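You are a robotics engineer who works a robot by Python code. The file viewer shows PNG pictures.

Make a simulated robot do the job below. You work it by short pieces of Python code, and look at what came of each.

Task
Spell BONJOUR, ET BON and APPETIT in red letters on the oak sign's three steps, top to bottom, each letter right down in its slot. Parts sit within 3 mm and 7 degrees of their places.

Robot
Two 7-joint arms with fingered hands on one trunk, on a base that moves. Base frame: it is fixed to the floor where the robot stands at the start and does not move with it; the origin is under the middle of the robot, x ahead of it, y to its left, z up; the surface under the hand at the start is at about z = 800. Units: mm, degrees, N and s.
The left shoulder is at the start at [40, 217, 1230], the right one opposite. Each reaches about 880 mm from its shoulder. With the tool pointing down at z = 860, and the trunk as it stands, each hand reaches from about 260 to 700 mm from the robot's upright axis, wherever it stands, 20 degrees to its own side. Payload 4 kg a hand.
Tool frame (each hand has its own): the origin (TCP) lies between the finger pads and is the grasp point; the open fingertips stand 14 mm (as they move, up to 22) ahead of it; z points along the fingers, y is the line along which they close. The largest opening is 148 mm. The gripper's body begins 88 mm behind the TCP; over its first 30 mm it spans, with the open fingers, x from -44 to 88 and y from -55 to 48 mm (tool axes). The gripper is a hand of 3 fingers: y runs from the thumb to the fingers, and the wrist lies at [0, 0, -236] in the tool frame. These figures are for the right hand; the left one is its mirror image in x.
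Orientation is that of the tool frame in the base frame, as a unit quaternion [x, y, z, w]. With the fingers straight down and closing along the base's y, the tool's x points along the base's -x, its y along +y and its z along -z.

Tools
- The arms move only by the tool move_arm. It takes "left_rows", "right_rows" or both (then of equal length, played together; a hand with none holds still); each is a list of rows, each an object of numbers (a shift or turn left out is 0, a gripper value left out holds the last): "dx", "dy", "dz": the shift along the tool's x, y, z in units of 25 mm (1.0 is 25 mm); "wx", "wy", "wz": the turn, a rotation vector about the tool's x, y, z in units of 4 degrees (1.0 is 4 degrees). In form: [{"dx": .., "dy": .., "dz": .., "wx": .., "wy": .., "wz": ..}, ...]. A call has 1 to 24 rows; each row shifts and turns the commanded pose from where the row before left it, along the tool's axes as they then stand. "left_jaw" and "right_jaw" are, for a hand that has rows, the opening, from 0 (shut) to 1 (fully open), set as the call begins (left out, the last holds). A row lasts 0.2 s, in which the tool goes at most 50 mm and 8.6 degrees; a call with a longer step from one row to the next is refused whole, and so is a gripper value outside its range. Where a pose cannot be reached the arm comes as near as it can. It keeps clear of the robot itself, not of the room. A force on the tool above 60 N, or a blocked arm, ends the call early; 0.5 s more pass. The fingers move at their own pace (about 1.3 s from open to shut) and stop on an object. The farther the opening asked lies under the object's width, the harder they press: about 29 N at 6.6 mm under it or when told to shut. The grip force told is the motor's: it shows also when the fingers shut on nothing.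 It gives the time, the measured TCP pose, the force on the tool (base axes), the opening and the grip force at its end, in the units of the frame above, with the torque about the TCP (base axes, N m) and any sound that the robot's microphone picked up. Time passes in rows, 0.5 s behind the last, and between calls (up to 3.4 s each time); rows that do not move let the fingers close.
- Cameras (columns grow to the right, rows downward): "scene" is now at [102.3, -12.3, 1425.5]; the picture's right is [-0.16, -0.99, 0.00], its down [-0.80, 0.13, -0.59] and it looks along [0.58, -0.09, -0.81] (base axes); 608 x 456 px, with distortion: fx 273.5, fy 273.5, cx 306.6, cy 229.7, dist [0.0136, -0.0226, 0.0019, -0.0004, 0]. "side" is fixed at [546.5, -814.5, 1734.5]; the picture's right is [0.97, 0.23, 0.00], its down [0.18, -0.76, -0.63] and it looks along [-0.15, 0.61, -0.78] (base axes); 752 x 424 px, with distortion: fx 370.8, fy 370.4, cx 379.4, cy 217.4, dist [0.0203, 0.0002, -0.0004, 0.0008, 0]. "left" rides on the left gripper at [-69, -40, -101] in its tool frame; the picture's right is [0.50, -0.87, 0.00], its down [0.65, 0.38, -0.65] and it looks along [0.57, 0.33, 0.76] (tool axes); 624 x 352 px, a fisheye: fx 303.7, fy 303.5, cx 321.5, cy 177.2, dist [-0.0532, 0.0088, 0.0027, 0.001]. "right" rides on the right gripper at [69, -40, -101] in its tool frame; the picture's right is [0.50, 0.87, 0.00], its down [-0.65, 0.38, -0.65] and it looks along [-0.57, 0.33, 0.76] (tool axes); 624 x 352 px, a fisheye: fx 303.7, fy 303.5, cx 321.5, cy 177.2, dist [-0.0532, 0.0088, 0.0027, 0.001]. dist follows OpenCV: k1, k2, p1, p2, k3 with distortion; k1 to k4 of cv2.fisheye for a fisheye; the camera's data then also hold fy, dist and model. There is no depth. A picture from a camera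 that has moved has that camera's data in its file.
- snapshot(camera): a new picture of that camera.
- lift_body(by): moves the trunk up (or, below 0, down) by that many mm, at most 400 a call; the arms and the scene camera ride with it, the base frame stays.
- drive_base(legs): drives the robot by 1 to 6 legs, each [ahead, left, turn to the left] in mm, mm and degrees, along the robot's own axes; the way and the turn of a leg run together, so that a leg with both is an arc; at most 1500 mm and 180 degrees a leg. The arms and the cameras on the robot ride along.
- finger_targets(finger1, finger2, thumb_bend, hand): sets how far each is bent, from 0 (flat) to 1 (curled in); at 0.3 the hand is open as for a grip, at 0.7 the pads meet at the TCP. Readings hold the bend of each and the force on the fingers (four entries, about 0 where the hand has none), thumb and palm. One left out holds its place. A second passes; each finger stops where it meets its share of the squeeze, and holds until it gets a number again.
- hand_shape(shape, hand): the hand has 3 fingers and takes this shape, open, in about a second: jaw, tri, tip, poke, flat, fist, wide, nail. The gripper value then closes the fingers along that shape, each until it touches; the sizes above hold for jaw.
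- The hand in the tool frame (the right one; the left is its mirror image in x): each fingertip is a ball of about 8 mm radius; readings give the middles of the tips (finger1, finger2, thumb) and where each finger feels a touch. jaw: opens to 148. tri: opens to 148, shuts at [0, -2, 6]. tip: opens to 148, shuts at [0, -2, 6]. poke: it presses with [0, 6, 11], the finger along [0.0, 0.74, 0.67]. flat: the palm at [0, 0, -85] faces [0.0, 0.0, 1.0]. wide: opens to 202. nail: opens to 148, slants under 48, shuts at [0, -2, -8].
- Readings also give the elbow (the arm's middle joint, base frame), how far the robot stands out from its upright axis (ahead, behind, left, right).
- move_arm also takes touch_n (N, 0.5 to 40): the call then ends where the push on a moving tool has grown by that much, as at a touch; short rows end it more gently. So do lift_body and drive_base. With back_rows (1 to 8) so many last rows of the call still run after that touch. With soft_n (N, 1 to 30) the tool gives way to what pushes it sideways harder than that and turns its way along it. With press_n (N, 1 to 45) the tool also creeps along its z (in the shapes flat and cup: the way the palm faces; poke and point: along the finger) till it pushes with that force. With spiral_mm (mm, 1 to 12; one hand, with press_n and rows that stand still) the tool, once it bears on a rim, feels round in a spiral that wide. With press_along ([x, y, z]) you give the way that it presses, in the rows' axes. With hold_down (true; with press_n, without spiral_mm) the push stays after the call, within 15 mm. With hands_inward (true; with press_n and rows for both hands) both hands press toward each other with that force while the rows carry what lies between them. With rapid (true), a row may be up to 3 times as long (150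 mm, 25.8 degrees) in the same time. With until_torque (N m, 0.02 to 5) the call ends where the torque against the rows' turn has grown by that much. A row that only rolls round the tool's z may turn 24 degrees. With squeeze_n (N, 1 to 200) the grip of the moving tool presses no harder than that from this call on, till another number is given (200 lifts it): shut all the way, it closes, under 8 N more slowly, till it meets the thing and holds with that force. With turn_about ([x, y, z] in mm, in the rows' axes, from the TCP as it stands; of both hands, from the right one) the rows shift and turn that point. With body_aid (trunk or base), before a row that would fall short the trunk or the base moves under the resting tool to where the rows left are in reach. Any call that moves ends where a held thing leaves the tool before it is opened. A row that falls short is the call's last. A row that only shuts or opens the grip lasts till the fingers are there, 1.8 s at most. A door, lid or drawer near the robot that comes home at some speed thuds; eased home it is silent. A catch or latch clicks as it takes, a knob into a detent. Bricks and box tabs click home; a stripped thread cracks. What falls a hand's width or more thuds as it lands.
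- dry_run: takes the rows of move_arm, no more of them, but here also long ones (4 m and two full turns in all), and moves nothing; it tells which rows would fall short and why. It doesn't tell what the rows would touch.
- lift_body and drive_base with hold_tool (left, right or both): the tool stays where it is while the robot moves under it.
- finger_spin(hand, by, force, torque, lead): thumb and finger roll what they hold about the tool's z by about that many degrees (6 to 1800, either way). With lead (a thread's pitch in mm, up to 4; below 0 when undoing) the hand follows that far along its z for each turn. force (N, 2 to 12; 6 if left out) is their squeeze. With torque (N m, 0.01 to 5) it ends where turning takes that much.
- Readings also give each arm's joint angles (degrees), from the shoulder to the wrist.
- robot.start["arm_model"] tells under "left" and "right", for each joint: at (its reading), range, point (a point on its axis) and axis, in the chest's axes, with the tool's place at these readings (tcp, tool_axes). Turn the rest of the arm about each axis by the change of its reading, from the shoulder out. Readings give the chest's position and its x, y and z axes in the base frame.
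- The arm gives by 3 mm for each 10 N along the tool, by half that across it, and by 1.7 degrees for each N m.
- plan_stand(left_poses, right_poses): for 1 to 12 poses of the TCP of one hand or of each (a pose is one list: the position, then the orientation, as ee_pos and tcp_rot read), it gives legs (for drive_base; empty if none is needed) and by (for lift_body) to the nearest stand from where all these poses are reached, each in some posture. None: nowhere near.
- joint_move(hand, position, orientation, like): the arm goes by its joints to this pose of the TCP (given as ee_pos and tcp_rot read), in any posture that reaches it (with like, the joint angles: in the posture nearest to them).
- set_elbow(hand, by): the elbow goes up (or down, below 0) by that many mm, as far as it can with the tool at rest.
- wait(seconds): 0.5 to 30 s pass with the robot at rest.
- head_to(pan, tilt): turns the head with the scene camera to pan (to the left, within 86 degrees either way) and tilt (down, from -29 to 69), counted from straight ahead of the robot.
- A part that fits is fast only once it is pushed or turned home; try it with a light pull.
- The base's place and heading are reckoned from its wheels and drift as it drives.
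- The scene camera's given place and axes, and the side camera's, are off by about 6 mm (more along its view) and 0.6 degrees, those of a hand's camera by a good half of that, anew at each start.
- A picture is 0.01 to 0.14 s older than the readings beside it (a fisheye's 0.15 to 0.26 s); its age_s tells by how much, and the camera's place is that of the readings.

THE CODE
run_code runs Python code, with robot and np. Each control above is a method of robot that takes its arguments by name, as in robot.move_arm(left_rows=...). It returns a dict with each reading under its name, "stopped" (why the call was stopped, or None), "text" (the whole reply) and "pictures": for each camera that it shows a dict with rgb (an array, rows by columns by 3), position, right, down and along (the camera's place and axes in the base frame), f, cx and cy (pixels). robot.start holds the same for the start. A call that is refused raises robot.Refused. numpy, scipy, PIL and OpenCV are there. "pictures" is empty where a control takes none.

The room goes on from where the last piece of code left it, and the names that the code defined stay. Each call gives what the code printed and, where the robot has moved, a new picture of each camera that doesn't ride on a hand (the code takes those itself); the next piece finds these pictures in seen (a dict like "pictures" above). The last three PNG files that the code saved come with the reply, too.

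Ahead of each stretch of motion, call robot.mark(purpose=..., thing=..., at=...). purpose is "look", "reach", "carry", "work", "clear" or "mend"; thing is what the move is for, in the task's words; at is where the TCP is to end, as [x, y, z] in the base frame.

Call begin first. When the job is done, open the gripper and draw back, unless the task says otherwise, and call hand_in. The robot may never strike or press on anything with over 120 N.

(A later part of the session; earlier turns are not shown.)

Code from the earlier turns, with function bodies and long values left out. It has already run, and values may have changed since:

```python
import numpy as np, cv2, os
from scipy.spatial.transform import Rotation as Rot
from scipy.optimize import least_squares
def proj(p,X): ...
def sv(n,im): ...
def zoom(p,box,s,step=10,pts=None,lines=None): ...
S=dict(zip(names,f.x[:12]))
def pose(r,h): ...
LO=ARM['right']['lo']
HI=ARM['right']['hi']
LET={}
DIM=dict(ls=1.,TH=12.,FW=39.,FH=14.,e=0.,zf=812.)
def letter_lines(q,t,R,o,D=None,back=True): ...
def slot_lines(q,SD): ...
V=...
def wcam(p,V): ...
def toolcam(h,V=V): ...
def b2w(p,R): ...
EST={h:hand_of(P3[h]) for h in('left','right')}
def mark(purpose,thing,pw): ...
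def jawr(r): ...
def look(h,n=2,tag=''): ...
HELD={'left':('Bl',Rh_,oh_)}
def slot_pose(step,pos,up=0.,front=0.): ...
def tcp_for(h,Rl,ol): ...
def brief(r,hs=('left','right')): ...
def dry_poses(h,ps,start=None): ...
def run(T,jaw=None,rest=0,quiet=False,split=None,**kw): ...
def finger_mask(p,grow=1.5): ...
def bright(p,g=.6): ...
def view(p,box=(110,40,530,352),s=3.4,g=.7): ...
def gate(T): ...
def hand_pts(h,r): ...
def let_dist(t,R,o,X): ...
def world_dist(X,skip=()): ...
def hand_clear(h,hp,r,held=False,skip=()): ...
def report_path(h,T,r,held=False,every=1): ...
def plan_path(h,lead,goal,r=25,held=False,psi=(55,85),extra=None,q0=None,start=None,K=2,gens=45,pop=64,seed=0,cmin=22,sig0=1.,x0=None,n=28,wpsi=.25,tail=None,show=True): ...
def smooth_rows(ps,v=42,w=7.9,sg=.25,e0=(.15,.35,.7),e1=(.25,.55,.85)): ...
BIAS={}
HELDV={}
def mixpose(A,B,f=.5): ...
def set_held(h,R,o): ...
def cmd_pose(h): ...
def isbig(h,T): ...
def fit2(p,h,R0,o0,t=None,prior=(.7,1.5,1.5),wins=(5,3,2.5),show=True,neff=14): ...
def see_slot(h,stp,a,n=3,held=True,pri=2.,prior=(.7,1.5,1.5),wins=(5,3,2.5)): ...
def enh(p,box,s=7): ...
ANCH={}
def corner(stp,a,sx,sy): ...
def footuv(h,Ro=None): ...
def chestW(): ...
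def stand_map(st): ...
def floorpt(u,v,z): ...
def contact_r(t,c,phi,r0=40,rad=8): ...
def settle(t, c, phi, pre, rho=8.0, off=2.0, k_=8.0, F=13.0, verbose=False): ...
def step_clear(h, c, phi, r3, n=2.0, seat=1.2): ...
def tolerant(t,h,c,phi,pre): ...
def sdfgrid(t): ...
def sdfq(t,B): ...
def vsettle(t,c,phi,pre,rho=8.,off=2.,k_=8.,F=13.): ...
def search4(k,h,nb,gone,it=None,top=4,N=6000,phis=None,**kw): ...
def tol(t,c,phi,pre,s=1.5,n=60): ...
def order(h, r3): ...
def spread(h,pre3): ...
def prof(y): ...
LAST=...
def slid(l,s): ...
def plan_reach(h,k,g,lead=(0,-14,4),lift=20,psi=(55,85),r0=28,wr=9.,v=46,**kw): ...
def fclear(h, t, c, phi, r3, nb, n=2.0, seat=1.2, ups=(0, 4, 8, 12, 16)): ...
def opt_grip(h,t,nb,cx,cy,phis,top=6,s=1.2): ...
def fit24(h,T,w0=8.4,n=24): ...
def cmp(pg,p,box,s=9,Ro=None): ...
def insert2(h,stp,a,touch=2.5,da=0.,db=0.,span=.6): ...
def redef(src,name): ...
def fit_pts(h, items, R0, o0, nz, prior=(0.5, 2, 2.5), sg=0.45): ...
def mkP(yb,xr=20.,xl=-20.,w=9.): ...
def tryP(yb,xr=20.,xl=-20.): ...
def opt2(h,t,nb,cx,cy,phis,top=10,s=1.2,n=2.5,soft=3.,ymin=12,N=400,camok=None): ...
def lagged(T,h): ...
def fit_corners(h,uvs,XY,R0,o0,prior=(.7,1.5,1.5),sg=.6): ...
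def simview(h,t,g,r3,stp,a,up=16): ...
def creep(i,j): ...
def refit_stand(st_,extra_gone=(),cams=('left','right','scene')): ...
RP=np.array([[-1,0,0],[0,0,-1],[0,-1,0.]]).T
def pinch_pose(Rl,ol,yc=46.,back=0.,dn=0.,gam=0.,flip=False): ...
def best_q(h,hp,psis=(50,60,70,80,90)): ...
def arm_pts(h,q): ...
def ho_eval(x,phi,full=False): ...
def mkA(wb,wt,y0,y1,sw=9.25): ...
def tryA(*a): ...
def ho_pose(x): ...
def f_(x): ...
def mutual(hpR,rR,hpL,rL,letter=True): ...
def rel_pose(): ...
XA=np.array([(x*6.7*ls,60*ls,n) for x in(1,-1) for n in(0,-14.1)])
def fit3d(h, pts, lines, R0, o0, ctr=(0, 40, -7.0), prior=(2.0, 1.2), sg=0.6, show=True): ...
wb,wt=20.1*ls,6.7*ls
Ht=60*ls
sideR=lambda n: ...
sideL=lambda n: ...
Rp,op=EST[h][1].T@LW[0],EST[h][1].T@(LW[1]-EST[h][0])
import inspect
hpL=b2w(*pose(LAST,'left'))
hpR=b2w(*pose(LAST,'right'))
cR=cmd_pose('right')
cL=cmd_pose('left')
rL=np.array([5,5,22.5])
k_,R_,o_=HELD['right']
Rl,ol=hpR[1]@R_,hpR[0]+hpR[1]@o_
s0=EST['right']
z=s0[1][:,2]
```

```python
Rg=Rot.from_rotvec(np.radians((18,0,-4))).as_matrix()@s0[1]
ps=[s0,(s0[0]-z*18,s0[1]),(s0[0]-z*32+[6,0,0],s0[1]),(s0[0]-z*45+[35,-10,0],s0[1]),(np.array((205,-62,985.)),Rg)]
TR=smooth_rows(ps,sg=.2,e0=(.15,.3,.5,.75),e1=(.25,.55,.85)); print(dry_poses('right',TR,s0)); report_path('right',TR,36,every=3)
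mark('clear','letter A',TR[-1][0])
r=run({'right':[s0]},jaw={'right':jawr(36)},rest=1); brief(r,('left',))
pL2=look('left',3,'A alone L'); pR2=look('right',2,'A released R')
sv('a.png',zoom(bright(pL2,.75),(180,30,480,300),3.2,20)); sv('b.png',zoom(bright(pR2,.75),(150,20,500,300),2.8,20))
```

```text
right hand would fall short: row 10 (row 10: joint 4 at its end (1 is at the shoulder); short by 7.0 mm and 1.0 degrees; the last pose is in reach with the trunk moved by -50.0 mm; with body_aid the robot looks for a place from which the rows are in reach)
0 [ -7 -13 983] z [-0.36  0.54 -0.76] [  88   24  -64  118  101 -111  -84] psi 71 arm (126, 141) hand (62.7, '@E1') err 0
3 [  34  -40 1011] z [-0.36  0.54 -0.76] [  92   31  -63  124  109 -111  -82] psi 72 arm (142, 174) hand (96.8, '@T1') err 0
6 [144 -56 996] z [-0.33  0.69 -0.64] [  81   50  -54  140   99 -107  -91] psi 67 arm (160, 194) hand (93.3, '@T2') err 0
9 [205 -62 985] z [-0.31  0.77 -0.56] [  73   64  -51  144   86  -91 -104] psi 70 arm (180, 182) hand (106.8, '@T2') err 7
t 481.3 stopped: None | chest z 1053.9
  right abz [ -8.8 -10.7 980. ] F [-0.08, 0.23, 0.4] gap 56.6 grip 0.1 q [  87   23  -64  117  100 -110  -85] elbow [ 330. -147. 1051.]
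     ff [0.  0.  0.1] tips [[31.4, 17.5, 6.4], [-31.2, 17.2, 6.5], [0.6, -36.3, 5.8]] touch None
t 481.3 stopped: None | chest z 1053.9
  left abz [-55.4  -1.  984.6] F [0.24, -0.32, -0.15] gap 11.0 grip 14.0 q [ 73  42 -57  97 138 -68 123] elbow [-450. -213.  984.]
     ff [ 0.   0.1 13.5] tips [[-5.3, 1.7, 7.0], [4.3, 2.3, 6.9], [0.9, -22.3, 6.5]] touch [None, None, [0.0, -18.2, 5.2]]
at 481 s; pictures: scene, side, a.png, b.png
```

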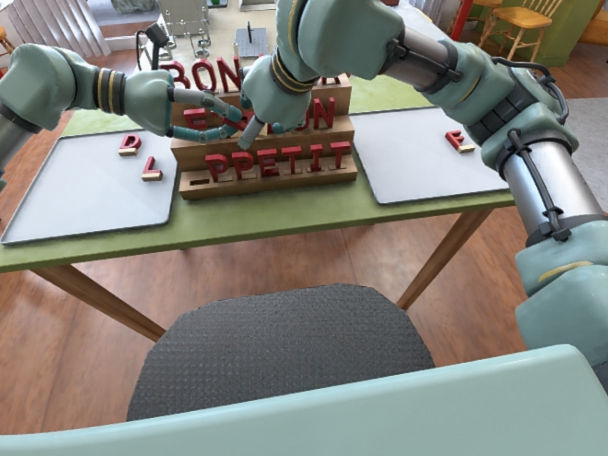

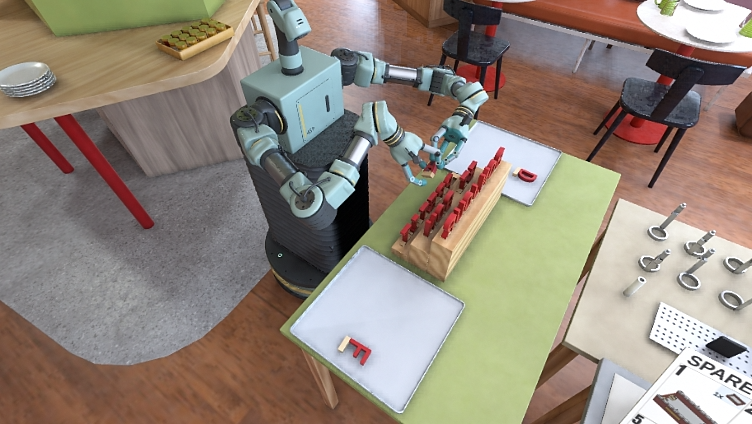

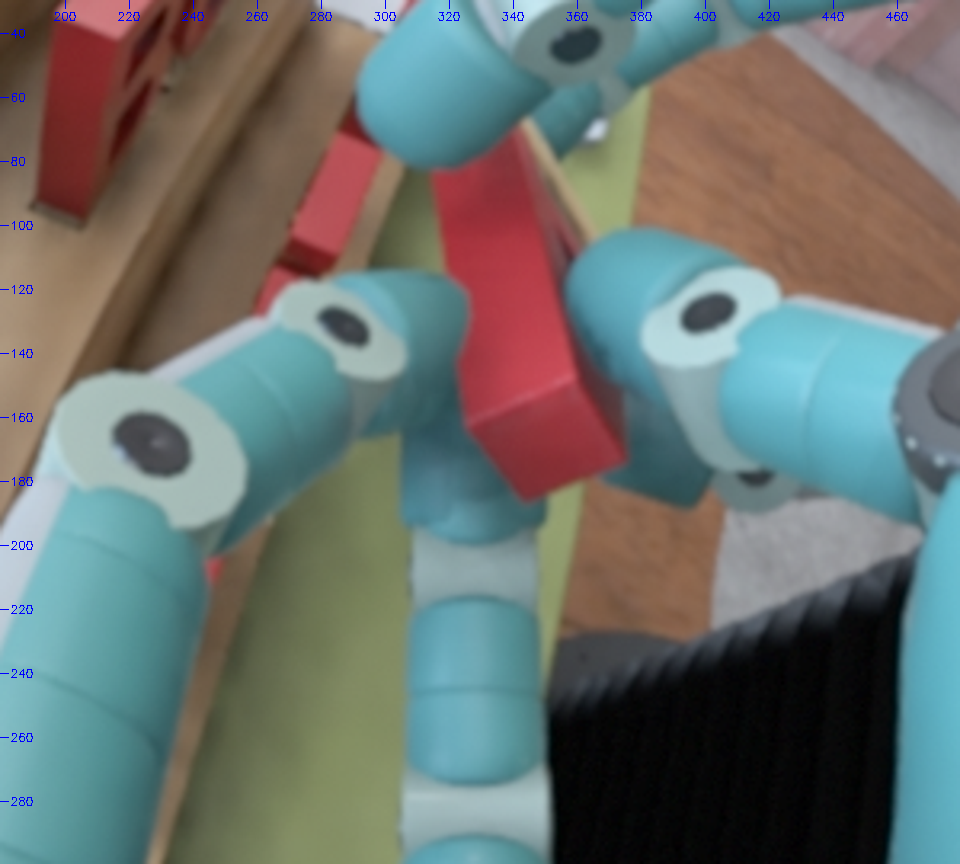

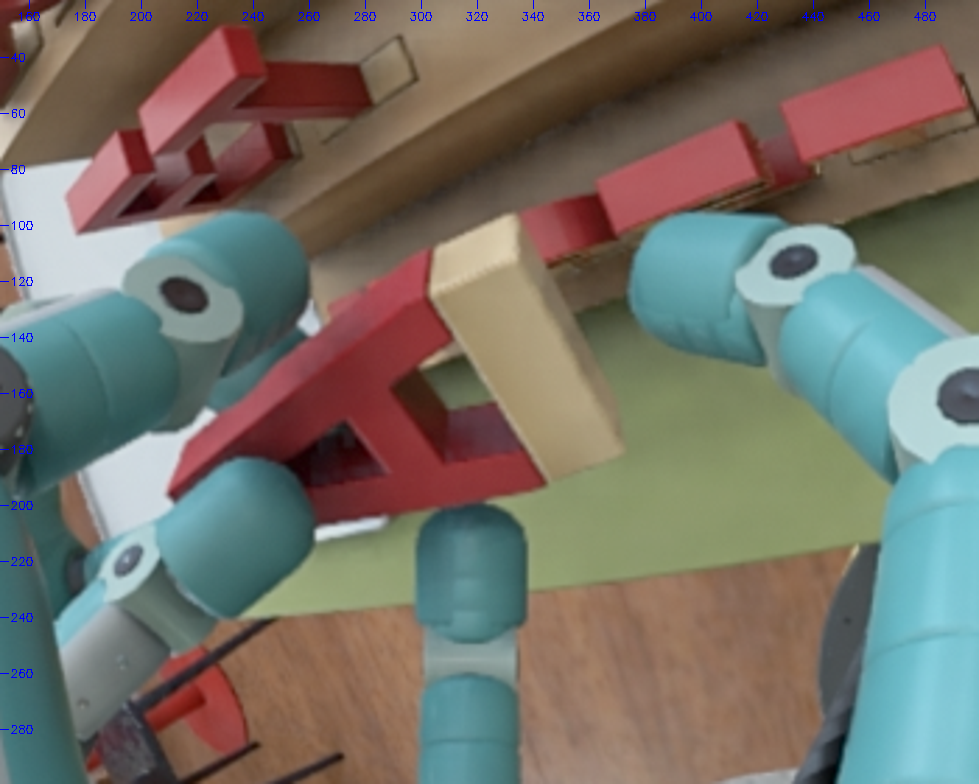

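```python
pR2['occ']=finger_mask(pR2)
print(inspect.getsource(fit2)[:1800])
Rr_,or_=fit2(pR2,'right',*HELDV['right'],prior=(1.,2.5,3),wins=(6,4,2.5),anchor=ANCH['right'])
old=HELDV['right']; HELDV['right']=(Rr_,or_); Rrel,orel=rel_pose(); print(Rrel.round(3),orel.round(1),np.degrees(Rot.from_matrix(Rp.T@Rrel).as_rotvec()).round(1))
sv('b.png',zoom(bright(pR2,.75),(190,80,390,230),5,10,lines=letter_lines(toolcam('right'),'A',Rr_,or_)))
sv('a.png',zoom(bright(pL2,.75),(290,50,400,200),7,10,lines=letter_lines(toolcam('left'),'A',Rrel,orel)))
s0=EST['right']
for gp,rv in (((200,-35,1000),(12,0,-4)),((190,-50,1000),(10,0,0))):
    Rg=Rot.from_rotvec(np.radians(rv)).as_matrix()@s0[1]
    ps=[s0,(s0[0]-z*18,s0[1]),(s0[0]-z*32+[6,0,0],s0[1]),(s0[0]-z*45+[35,-6,0],s0[1]),(np.array(gp,float),Rg)]
    TR=smooth_rows(ps,sg=.2,e0=(.15,.3,.5,.75),e1=(.25,.55,.85)); print(dry_poses('right',TR,s0)); report_path('right',TR,36,every=3)
```

```text
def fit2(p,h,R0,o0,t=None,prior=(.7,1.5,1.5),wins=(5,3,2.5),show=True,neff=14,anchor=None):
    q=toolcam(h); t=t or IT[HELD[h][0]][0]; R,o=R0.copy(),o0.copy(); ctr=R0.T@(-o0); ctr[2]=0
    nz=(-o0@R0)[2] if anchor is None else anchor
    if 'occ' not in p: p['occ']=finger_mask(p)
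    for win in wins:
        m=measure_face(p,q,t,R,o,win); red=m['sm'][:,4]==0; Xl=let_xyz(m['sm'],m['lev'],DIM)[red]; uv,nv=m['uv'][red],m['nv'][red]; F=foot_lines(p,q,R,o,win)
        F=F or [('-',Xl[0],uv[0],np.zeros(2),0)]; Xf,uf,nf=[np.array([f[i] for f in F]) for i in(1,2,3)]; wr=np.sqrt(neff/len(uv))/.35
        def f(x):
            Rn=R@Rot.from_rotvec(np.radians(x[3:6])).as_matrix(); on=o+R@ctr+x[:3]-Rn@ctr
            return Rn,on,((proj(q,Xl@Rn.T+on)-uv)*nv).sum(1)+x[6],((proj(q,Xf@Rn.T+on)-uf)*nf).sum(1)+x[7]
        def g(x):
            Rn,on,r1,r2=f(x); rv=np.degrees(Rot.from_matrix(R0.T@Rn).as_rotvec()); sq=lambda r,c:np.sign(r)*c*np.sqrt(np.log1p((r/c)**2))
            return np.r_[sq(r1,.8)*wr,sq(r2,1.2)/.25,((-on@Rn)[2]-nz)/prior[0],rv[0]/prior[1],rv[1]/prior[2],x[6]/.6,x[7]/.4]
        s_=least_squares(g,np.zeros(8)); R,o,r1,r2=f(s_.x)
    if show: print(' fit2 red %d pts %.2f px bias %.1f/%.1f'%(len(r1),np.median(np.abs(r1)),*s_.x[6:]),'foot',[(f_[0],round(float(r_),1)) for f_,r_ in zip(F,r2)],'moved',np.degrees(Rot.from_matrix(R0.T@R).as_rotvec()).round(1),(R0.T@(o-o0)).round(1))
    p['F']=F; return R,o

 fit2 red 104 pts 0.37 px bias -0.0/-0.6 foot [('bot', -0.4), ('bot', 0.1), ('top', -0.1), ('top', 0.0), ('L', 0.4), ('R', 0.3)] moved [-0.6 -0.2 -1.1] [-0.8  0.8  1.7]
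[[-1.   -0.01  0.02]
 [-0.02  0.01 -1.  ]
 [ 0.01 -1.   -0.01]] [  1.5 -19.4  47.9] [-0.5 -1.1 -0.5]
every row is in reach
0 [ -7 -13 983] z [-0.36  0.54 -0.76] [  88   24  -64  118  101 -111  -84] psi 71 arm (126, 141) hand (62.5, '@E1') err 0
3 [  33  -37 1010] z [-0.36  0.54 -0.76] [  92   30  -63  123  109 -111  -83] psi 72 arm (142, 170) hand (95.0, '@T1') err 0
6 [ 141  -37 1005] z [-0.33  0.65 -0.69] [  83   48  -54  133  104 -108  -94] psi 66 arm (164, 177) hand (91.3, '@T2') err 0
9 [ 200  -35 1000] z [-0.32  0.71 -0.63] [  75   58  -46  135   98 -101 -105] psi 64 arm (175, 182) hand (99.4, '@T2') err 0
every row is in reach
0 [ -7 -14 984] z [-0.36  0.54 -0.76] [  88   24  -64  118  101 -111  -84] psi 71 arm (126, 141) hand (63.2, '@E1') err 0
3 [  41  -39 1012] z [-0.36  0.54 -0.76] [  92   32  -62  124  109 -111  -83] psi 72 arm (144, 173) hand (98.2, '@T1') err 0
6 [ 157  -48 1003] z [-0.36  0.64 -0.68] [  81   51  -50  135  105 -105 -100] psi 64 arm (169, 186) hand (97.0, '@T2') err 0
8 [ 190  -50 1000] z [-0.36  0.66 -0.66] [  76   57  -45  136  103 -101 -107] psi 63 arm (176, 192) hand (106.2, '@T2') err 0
at 481 s; pictures: scene, side, b.png, a.png
```

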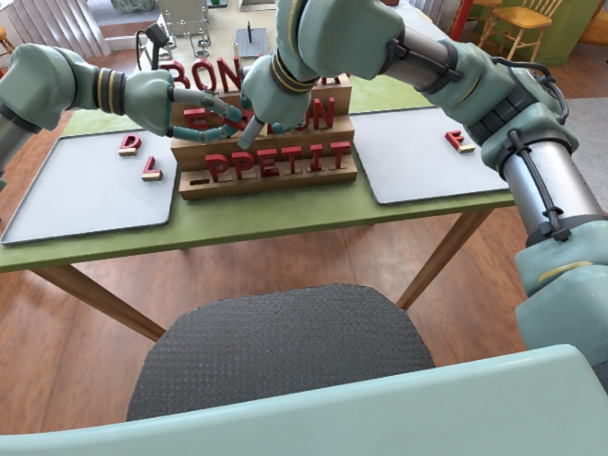

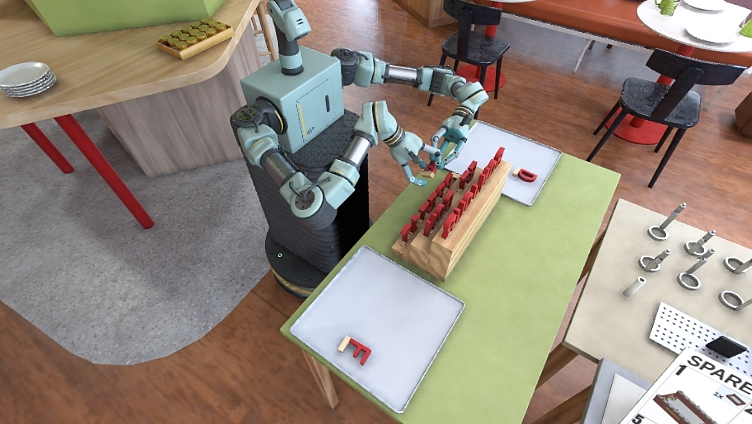

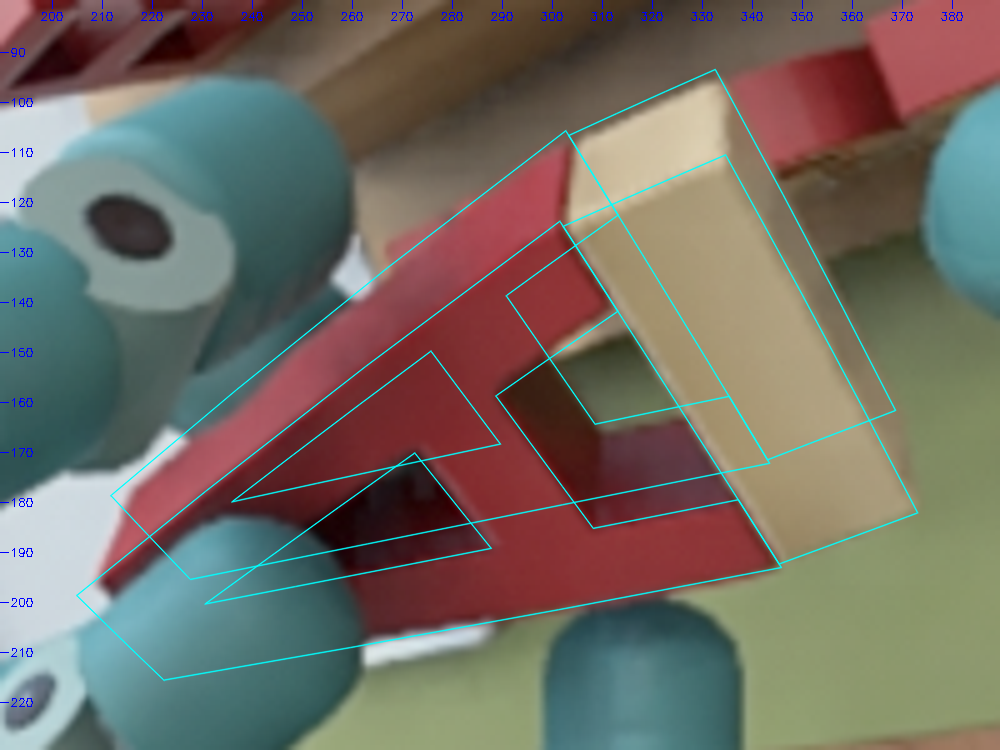

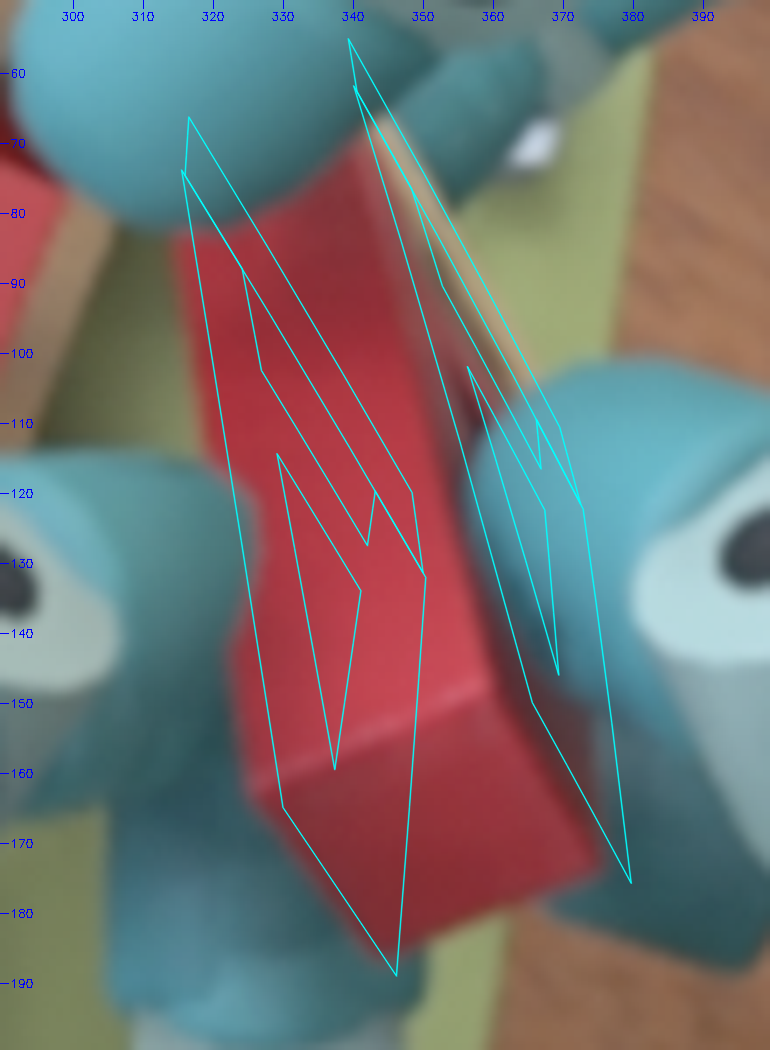

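```python
Rg=Rot.from_rotvec(np.radians((12,0,-4))).as_matrix()@s0[1]
ps=[s0,(s0[0]-z*18,s0[1]),(s0[0]-z*32+[6,0,0],s0[1]),(s0[0]-z*45+[35,-6,0],s0[1]),(np.array((200,-35,1000.)),Rg)]
TR=smooth_rows(ps,sg=.2,e0=(.15,.3,.5,.75),e1=(.25,.55,.85)); gate({'right':TR})
HELD['left']=('A',Rp.copy(),op.copy()); HELDV['left']=(Rp.copy(),op.copy()); BIAS['left']=(np.eye(3),np.zeros(3)); del HELD['right']
mark('clear','letter A',TR[-1][0])
r=run({'right':TR},rest=1); brief(r,('left',))
pL3=look('left',8,'A alone L2')
sv('a.png',zoom(bright(pL3,.75),(290,40,400,200),7,10)); sv('b.png',zoom(bright(pL3,.75),(110,0,530,352),2.4,20))
```

```text
t 484.5 stopped: None | chest z 1055.9
  right abz [201.7 -34.2 998. ] F [0.5, 0.3, 0.8] gap 56.8 grip 0.2 q [  74   57  -46  136   98 -100 -105] elbow [ 507. -284. 1015.]
     ff [0.1 0.  0. ] tips [[31.4, 17.5, 6.4], [-31.2, 17.2, 6.5], [0.6, -36.3, 5.8]] touch None
t 484.5 stopped: None | chest z 1055.9
  left abz [-55.1  -2.  984. ] F [0.8, -0.7, -0.3] gap 11.0 grip 14.5 q [ 72  42 -57  97 138 -68 123] elbow [-446. -212.  984.]
     ff [ 0.   0.  13.5] tips [[-5.3, 1.7, 7.0], [4.3, 2.3, 6.9], [0.9, -22.3, 6.5]] touch [None, None, [0.2, -17.9, 5.1]]
at 484 s; pictures: scene, side, a.png, b.png
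```

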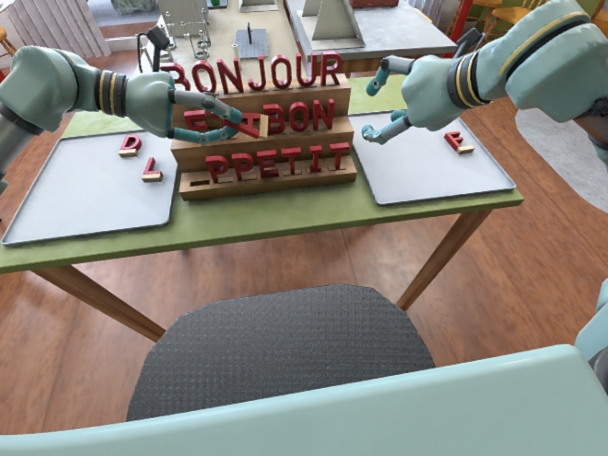

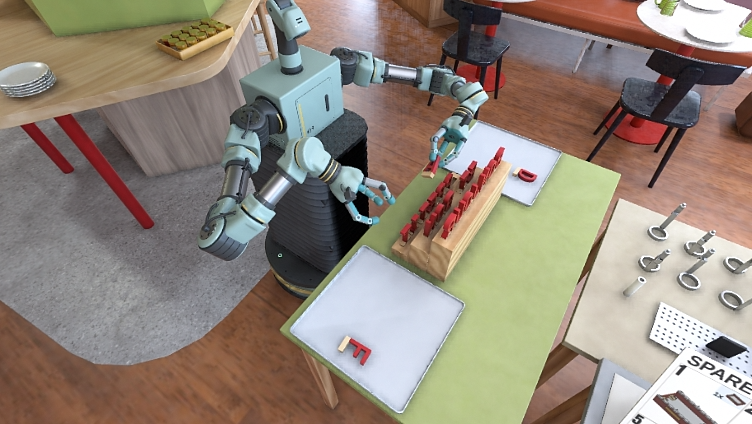

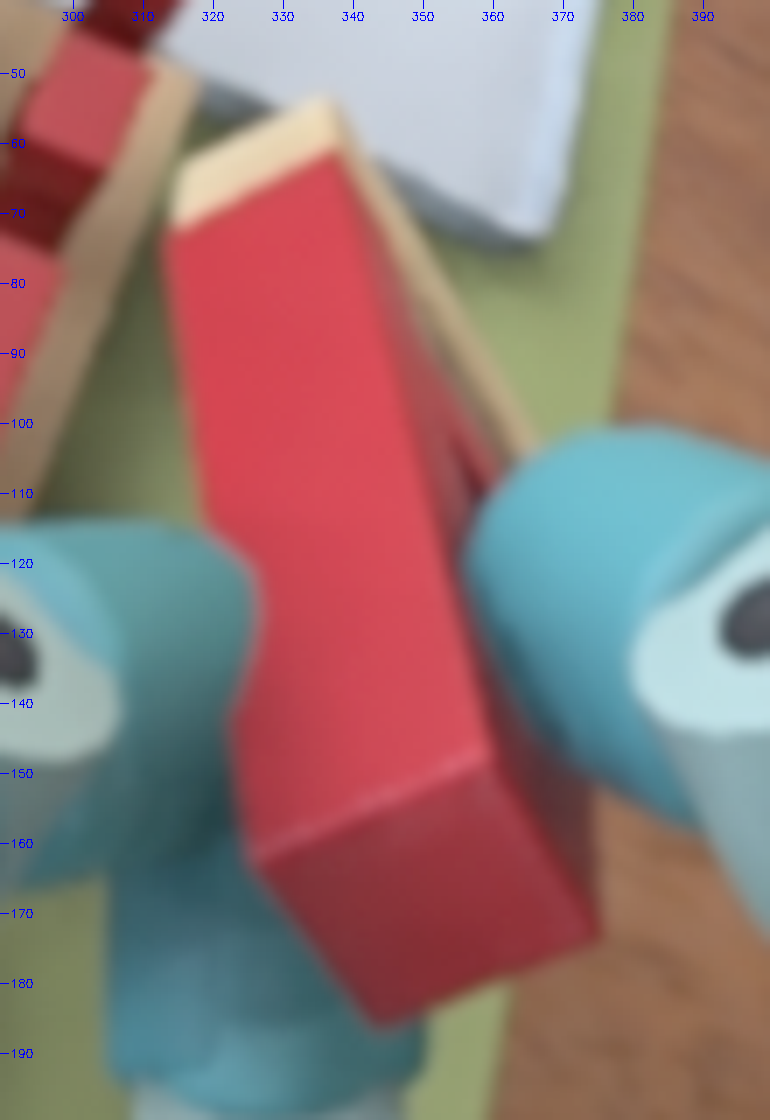

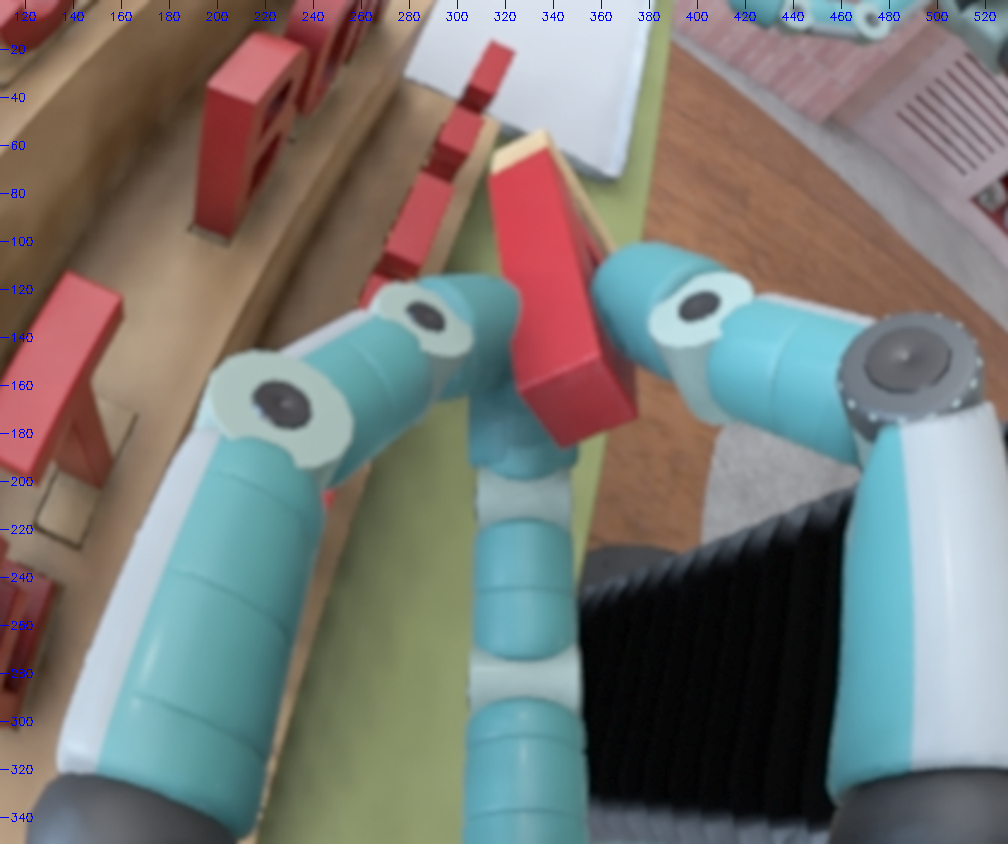

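```python
sv('a.png',np.hstack([zoom(pL3,(306,46,346,82),14,2),zoom(pL3,(340,72,380,108),14,2)]))
sv('b.png',zoom(bright(pL3,.8),(318,138,382,194),15,2))
print(wb,wt,Ht)
```

```text
20.204606640228903 6.7348688800763 60.31225862754896
at 484 s; pictures: a.png, b.png
```

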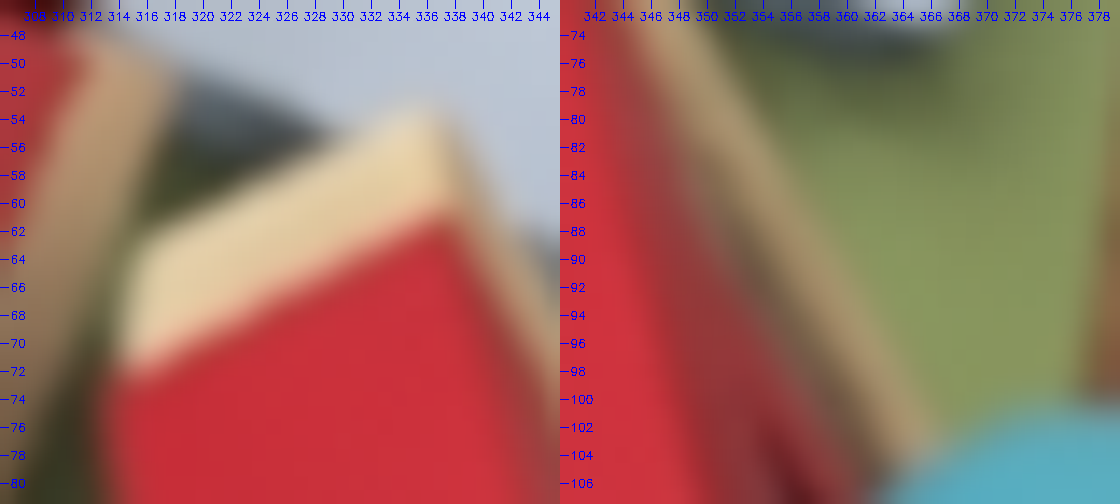

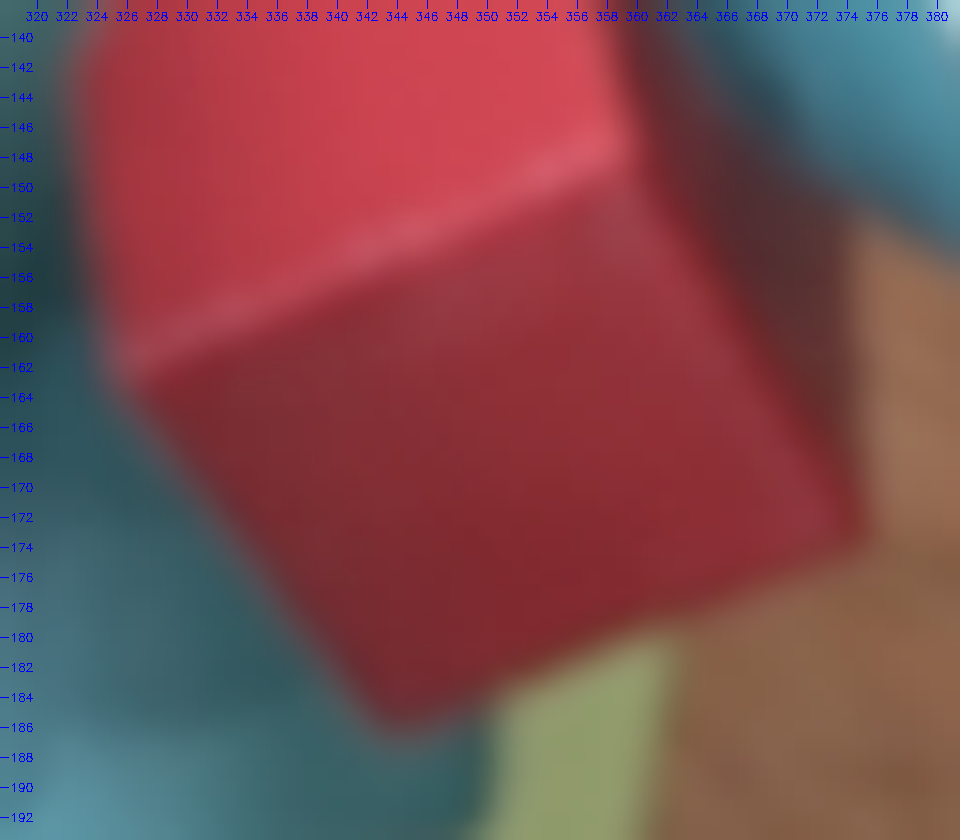

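```python
FW2,FH_,TH_=DIM['FW']/2,DIM['FH'],DIM['TH']
ptsA=[((315.2,63.2),(FW2,-FH_,-TH_)),((336.8,52.4),(FW2,-FH_,0)),((312.8,73.6),(wb,0,-TH_)),((337.6,60.8),(wb,0,0)),
      ((360,147.3),XA[0]),((324.9,162.7),XA[1]),((376,173.8),XA[2]),((343.8,187.8),XA[3])]
linA=[(uv,(FW2,-FH_,0),(-FW2,-FH_,0)) for uv in((347.2,72),(357,87.5),(366.6,102.5))]+[(uv,*sideL(0)) for uv in((374.3,152),(375.3,168))]
RA,oA=fit3d('left',ptsA,linA,Rp,op,prior=(2.5,2.))
print(RA.round(3),oA.round(1),np.degrees(Rot.from_matrix(Rp.T@RA).as_rotvec()).round(1))
ft=lambda R,o:(o+R@[0,-FH_,-TH_/2]).round(1)
print('foot',ft(RA,oA),'pred',ft(Rp,op),'rel',ft(Rrel,orel))
# with a free letter height and base width
def fA(x):
    Rn=Rp@Rot.from_rotvec(np.radians(x[3:6])).as_matrix(); on=op+x[:3]; H=Ht+x[6]; w_=wt+x[7]; b_=wb+x[8]; q=toolcam('left')
    X=np.array([(FW2,-FH_,-TH_),(FW2,-FH_,0),(b_,0,-TH_),(b_,0,0),(w_,H,0),(w_,H,-TH_),(-w_,H,0),(-w_,H,-TH_)]); r_=list((proj(q,X@Rn.T+on)-np.array([a[0] for a in ptsA])).ravel())
    for uv,A_,B_ in linA[:3]+[(l[0],(-b_,0,0),(-w_,H,0)) for l in linA[3:]]:
        L=proj(q,np.linspace(A_,B_,25)@Rn.T+on); j=min(np.linalg.norm(L-uv,axis=1).argmin(),23); t_=L[j+1]-L[j]; t_/=np.linalg.norm(t_); d=np.array(uv)-L[j]; r_.append(d[0]*t_[1]-d[1]*t_[0])
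    return Rn,on,np.array(r_)
s_=least_squares(lambda x:np.r_[fA(x)[2]/.5,(x[:3]-(orel-op)/2)/1.5,x[3:6]/1.5,x[6]/1.5,x[7]/.5,x[8]/.5],np.zeros(9)); RB,oB,r_=fA(s_.x); print(s_.x.round(1),r_.round(1),np.sqrt(np.diag(np.linalg.inv(s_.jac.T@s_.jac))).round(1)); print('foot',ft(RB,oB))
sv('a.png',np.hstack([zoom(bright(pL3,.75),(300,40,390,200),6,10,lines=letter_lines(toolcam('left'),'A',R_,o_)) for R_,o_ in((RA,oA),(RB,oB))]))
```

```text
res [-0.6, 1.8, 0.1, 0.9, 0.2, -0.9, -0.5, -0.8, 0.2, 0.4, 0.3, 0.6, -0.2, -0.4, -1.1, -0.7, -0.9, -0.4, 0.5, -0.3, -0.2] x [ 0.2  2.1  0.4 -1.4  0.7 -0.6] sd [0.5 0.8 0.2 0.2 0.5 0.4] TCP in letter [ -0.2  48.6 -18. ]
[[-1.   -0.01 -0.01]
 [ 0.01  0.02 -1.  ]
 [ 0.01 -1.   -0.02]] [  0.1 -19.1  48.2] [-1.4  0.7 -0.6]
foot [  0.3 -12.4  61.6] pred [ -0.  -10.8  63.7] rel [  1.5 -12.5  61.2]
[ 0.1 -1.2 -1.1 -1.5  0.5  0.4 -0.   0.5 -0.6] [-1.   1.  -0.2  0.2  0.7 -0.6 -0.1 -0.2 -0.2  0.1  0.3 -0.   0.1  0.3 -0.4 -0.4 -0.9 -0.3  0.5  0.  -0.3] [0.3 0.2 1.  0.2 0.3 0.5 0.9 0.2 0.2]
foot [  0.1 -12.3  62.8]
at 484 s; pictures: a.png
```

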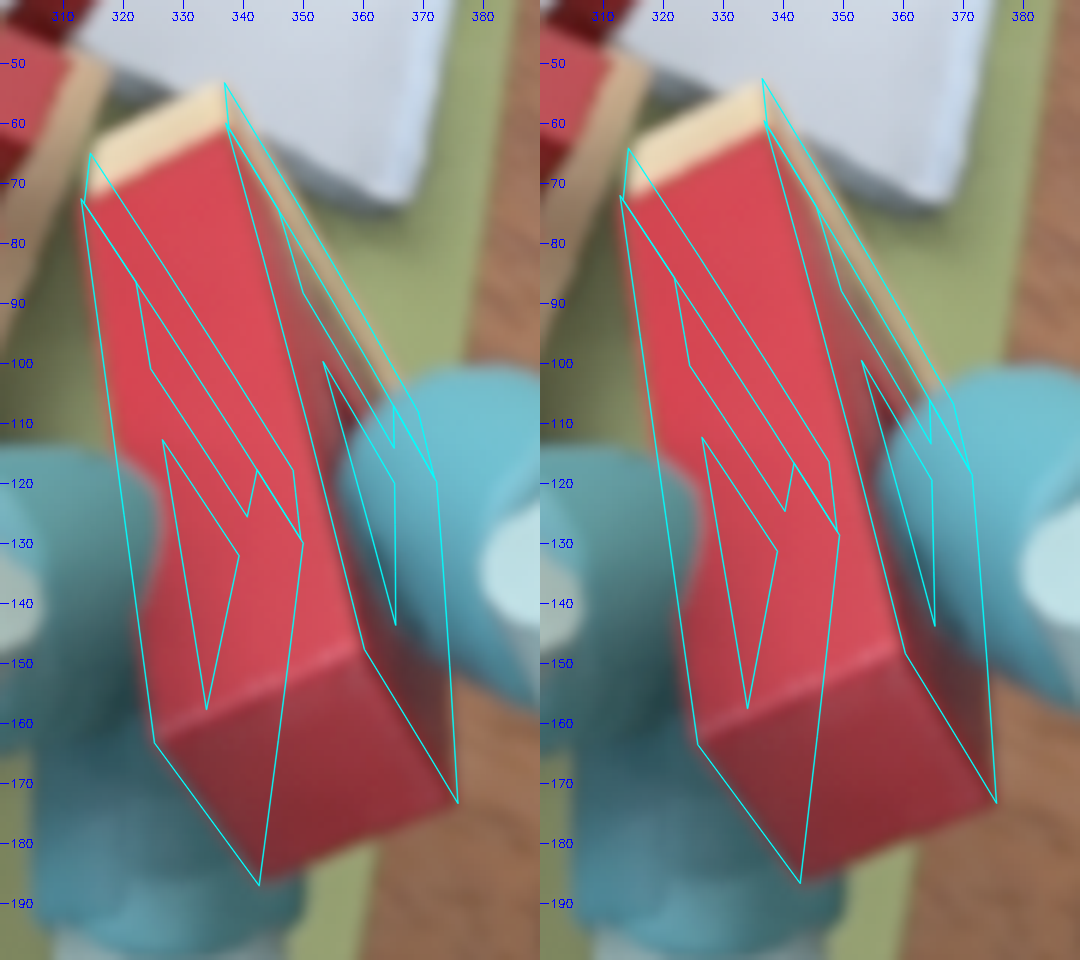

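```python
set_held('left',*mixpose((RA,oA),(RB,oB),.5)); rL=np.array([5.5,5.,22.4])
for u in (30,19,14,8,1.5,0):
    hp=tcp_for('left',*slot_pose(0,-3,u)); P,rr=hand_pts('left',rL); ds=world_dist(hp[0]+P@hp[1].T)
    print(u,hp[0].round(1),{k:round(float((v-rr).min()),1) for k,v in ds.items() if (v-rr).min()<25})
hp=tcp_for('left',*slot_pose(0,-3,1.5))
for rs in ((8,8,26),(10,10,27),(12,12,28),(14,14,30)):
    P,rr=hand_pts('left',np.array(rs,float)); out=[]
    for dz in (0,10,20,35,60):
        X=hp[0]+[0,0,dz]+P@hp[1].T; ds=world_dist(X); k=min(ds,key=lambda k:(ds[k]-rr).min()); dA=let_dist('A',*slot_pose(0,-3,1.5),X)-rr
        out.append((k,round(float((ds[k]-rr).min()),1),[round(float(dA[13*i:13*i+13].min()),1) for i in range(3)]))
    print(rs,out)
EST['left']=s0=cmd_pose('left'); goal=tcp_for('left',*slot_pose(0,-3,19)); pre=tcp_for('left',*slot_pose(0,-3,30,5))
best=None
for seed in (0,1):
    pl=plan_path('left',[],pre,r=rL,held=True,psi=(65,90),K=2,tail=[goal],gens=60,seed=seed,cmin=20)
    if best is None or pl['c']<best['c']: best=pl
TA=smooth_rows(best['ps'],sg=.15,e1=(.12,.3,.6,.9)); Q=report_path('left',TA,rL,held=True)
print(len(TA),dry_poses('left',TA,s0),np.minimum(Q-LO,HI-Q).min(0).round(),np.abs(np.diff(Q,axis=0)).max().round())
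```

```text
30 [-152.8   31.6  909.8] {'sign': 17.9, '@E2': 15.5, '@Pf': 17.7}
19 [-152.8   31.6  898.8] {'sign': 12.6, '@E2': 13.0, '@Tr': 23.2, '@Pf': 14.1}
14 [-152.8   31.6  893.8] {'sign': 10.4, '@E2': 13.0, '@Tr': 21.6, '@Pf': 11.8}
8 [-152.8   31.6  887.8] {'sign': 8.3, '@E2': 9.3, '@Tr': 20.1, '@Pf': 9.7}
1.5 [-152.8   31.6  881.3] {'sign': 7.8, '@E2': 5.5, '@Tr': 19.4, '@Pf': 8.3}
0 [-152.8   31.6  879.8] {'sign': 7.6, '@E2': 4.7, '@Tr': 18.8, '@Pf': 8.3}
(8, 8, 26) [('@E2', 5.5, [-0.4, -0.2, -0.1]), ('sign', 7.9, [-0.4, -0.2, -0.2]), ('@E2', 12.4, [0.3, 0.4, 0.2]), ('@E2', 14.5, [11.7, 11.7, 11.0]), ('@E2', 20.2, [28.3, 28.3, 27.3])]
(10, 10, 27) [('sign', 5.3, [0.6, 0.8, 0.9]), ('sign', 7.0, [0.6, 0.8, 0.8]), ('sign', 11.6, [1.5, 1.5, 1.1]), ('@E2', 13.6, [12.2, 12.2, 11.5]), ('@E2', 19.2, [28.8, 28.7, 27.5])]
(12, 12, 28) [('sign', 4.3, [1.6, 1.8, 1.9]), ('sign', 6.1, [1.9, 1.9, 1.8]), ('sign', 10.6, [2.9, 2.9, 2.1]), ('@E2', 12.6, [12.9, 12.9, 11.9]), ('@E2', 18.2, [29.2, 29.2, 27.8])]
(14, 14, 30) [('sign', 3.3, [2.7, 2.9, 3.9]), ('sign', 5.2, [3.3, 3.3, 3.8]), ('sign', 9.7, [4.4, 4.4, 4.0]), ('@E2', 11.6, [13.8, 13.8, 12.9]), ('@E2', 17.2, [29.8, 29.7, 28.3])]
cost 14.4 {'rows': 11.1, 'len': 2.3, 'joints': 1.0} psi 81 extra 0 q [  94   27  -79   84  136 -128  102] x [ -7  13  47  -2  10 -13   2  11   6   1  -3   0]
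cost 14.4 {'rows': 11.1, 'len': 2.3, 'joints': 1.0} psi 81 extra 0 q [  94   27  -79   84  136 -128  102] x [-10  13  43  -3  10 -12   1  12   5   1  -3   0]
0 [-56  -1 984] z [ 0.9   0.05 -0.42] [ 73  42 -58  97 138 -70 123] psi 66 arm (139, 75) hand (49.9, '@Tr') err 0
1 [-56  -1 983] z [ 0.89  0.04 -0.45] [ 74  41 -58  96 139 -72 122] psi 66 arm (139, 74) hand (49.8, '@Tr') err 0
2 [-58  -1 981] z [ 0.86  0.01 -0.5 ] [ 76  40 -59  94 140 -77 121] psi 67 arm (139, 72) hand (49.5, '@Tr') err 0
3 [-63  -1 979] z [ 0.82 -0.02 -0.58] [ 79  39 -61  91 142 -83 119] psi 67 arm (140, 68) hand (48.8, '@Tr') err 0
4 [-70  -1 975] z [ 0.76 -0.05 -0.65] [ 82  38 -63  89 143 -90 117] psi 68 arm (142, 66) hand (45.0, '@E1') err 0
5 [-79  -1 970] z [ 0.69 -0.07 -0.72] [ 85  37 -65  87 144 -96 116] psi 70 arm (143, 65) hand (37.5, '@P2') err 0
6 [-91  -2 964] z [ 0.62 -0.08 -0.78] [  87   36  -67   86  145 -101  114] psi 71 arm (145, 64) hand (31.6, '@P2') err 0
7 [-104   -3  956] z [ 0.53 -0.09 -0.84] [  89   35  -69   86  146 -107  112] psi 73 arm (147, 64) hand (28.5, '@P2') err 0
8 [-119   -4  949] z [ 0.44 -0.09 -0.89] [  91   35  -71   86  146 -111  111] psi 75 arm (149, 65) hand (23.4, '@P2') err 0
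9 [-135   -5  941] z [ 0.35 -0.09 -0.93] [  92   35  -73   86  145 -116  110] psi 77 arm (150, 66) hand (23.7, '@Pf') err 0
10 [-149   -5  933] z [ 0.24 -0.07 -0.97] [  93   34  -76   87  145 -120  108] psi 78 arm (149, 67) hand (24.2, '@Pf') err 1
11 [-161   -2  925] z [ 0.14 -0.05 -0.99] [  94   33  -78   88  143 -124  107] psi 80 arm (147, 66) hand (23.4, '@Pf') err 1
12 [-164    8  918] z [ 0.06 -0.02 -1.  ] [  94   31  -79   87  140 -126  105] psi 81 arm (143, 60) hand (21.2, '@Pf') err 1
13 [-156   22  911] z [ 0.01  0.02 -1.  ] [  94   29  -79   85  137 -128  103] psi 81 arm (138, 49) hand (13.8, '@Pf') err 1
14 [-153   29  903] z [ 0.    0.02 -1.  ] [  93   27  -78   84  135 -128  101] psi 81 arm (135, 42) hand (9.6, 'sign') err 1
15 [-153   32  899] z [ 0.    0.03 -1.  ] [  92   27  -78   83  134 -127  101] psi 81 arm (135, 40) hand (5.4, 'sign') err 1
16 every row is in reach [76. 50. 68. 47. 18. 36. 49.] 7.0
at 484 s; pictures: scene, side
```

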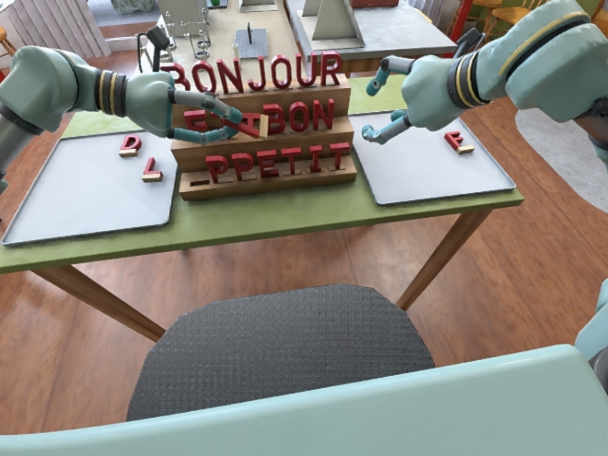

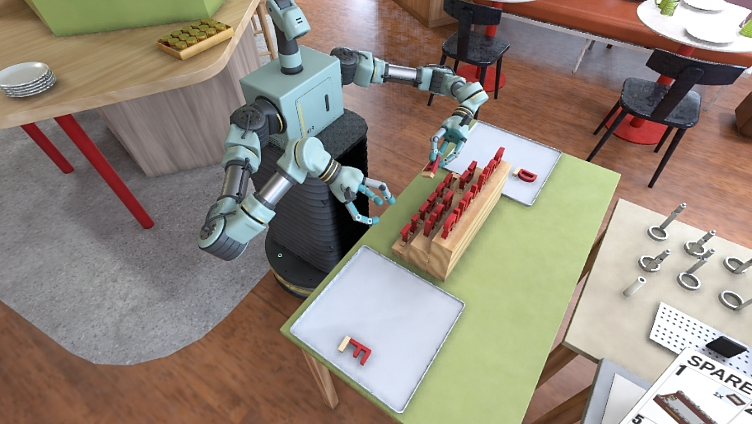

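```python
gate({'left':TA}); mark('carry','letter A',tcp_for('left',*slot_pose(0,-3,0))[0])
r=run({'left':TA},rest=3,**(dict(rapid=True) if isbig('left',TA) else {}))
pA=see_slot('left',0,-3,n=8,held=False)
sv('b.png',view(pA,box=(110,0,530,352),s=2.4))
box=(295,35,385,125); E_=dict(pA,rgb=enh(pA,box)); Ls=letter_lines(toolcam('left'),'A',*HELDV['left'])+[L for L in slot_lines(wcam(pA,V),S) if np.abs(L-300).max()<900]
sv('a.png',np.hstack([zoom(E_,box,8,10),zoom(E_,box,8,10,lines=Ls)]))
```

```text
t 488.8 stopped: None | chest z 1051.2
  left abz [-151.9   29.8  898.5] F [0.04, -0.05, -0.21] gap 11.0 grip 13.5 q [  93   27  -79   83  135 -127  101] elbow [-363. -155. 1076.]
     ff [ 0.1  0.  13.5] tips [[-5.3, 1.7, 7.0], [4.3, 2.3, 6.9], [0.8, -23.5, 5.3]] touch [None, None, [0.7, -18.3, 4.8]]
 sign 22 pts 0.03 px pic [-0.7 -0.  -0.3 -0.  -0.   0. ] sd [0.9 0.8 1.8] off plan [ 1.9 -1.2  1.3]
    foot bottom vs slot mouth (a,b,z) [ 1.9 -1.2  7.1] tilt about a,b,z [-0.  -0.  -0.2]
at 489 s; pictures: scene, side, b.png, a.png
```

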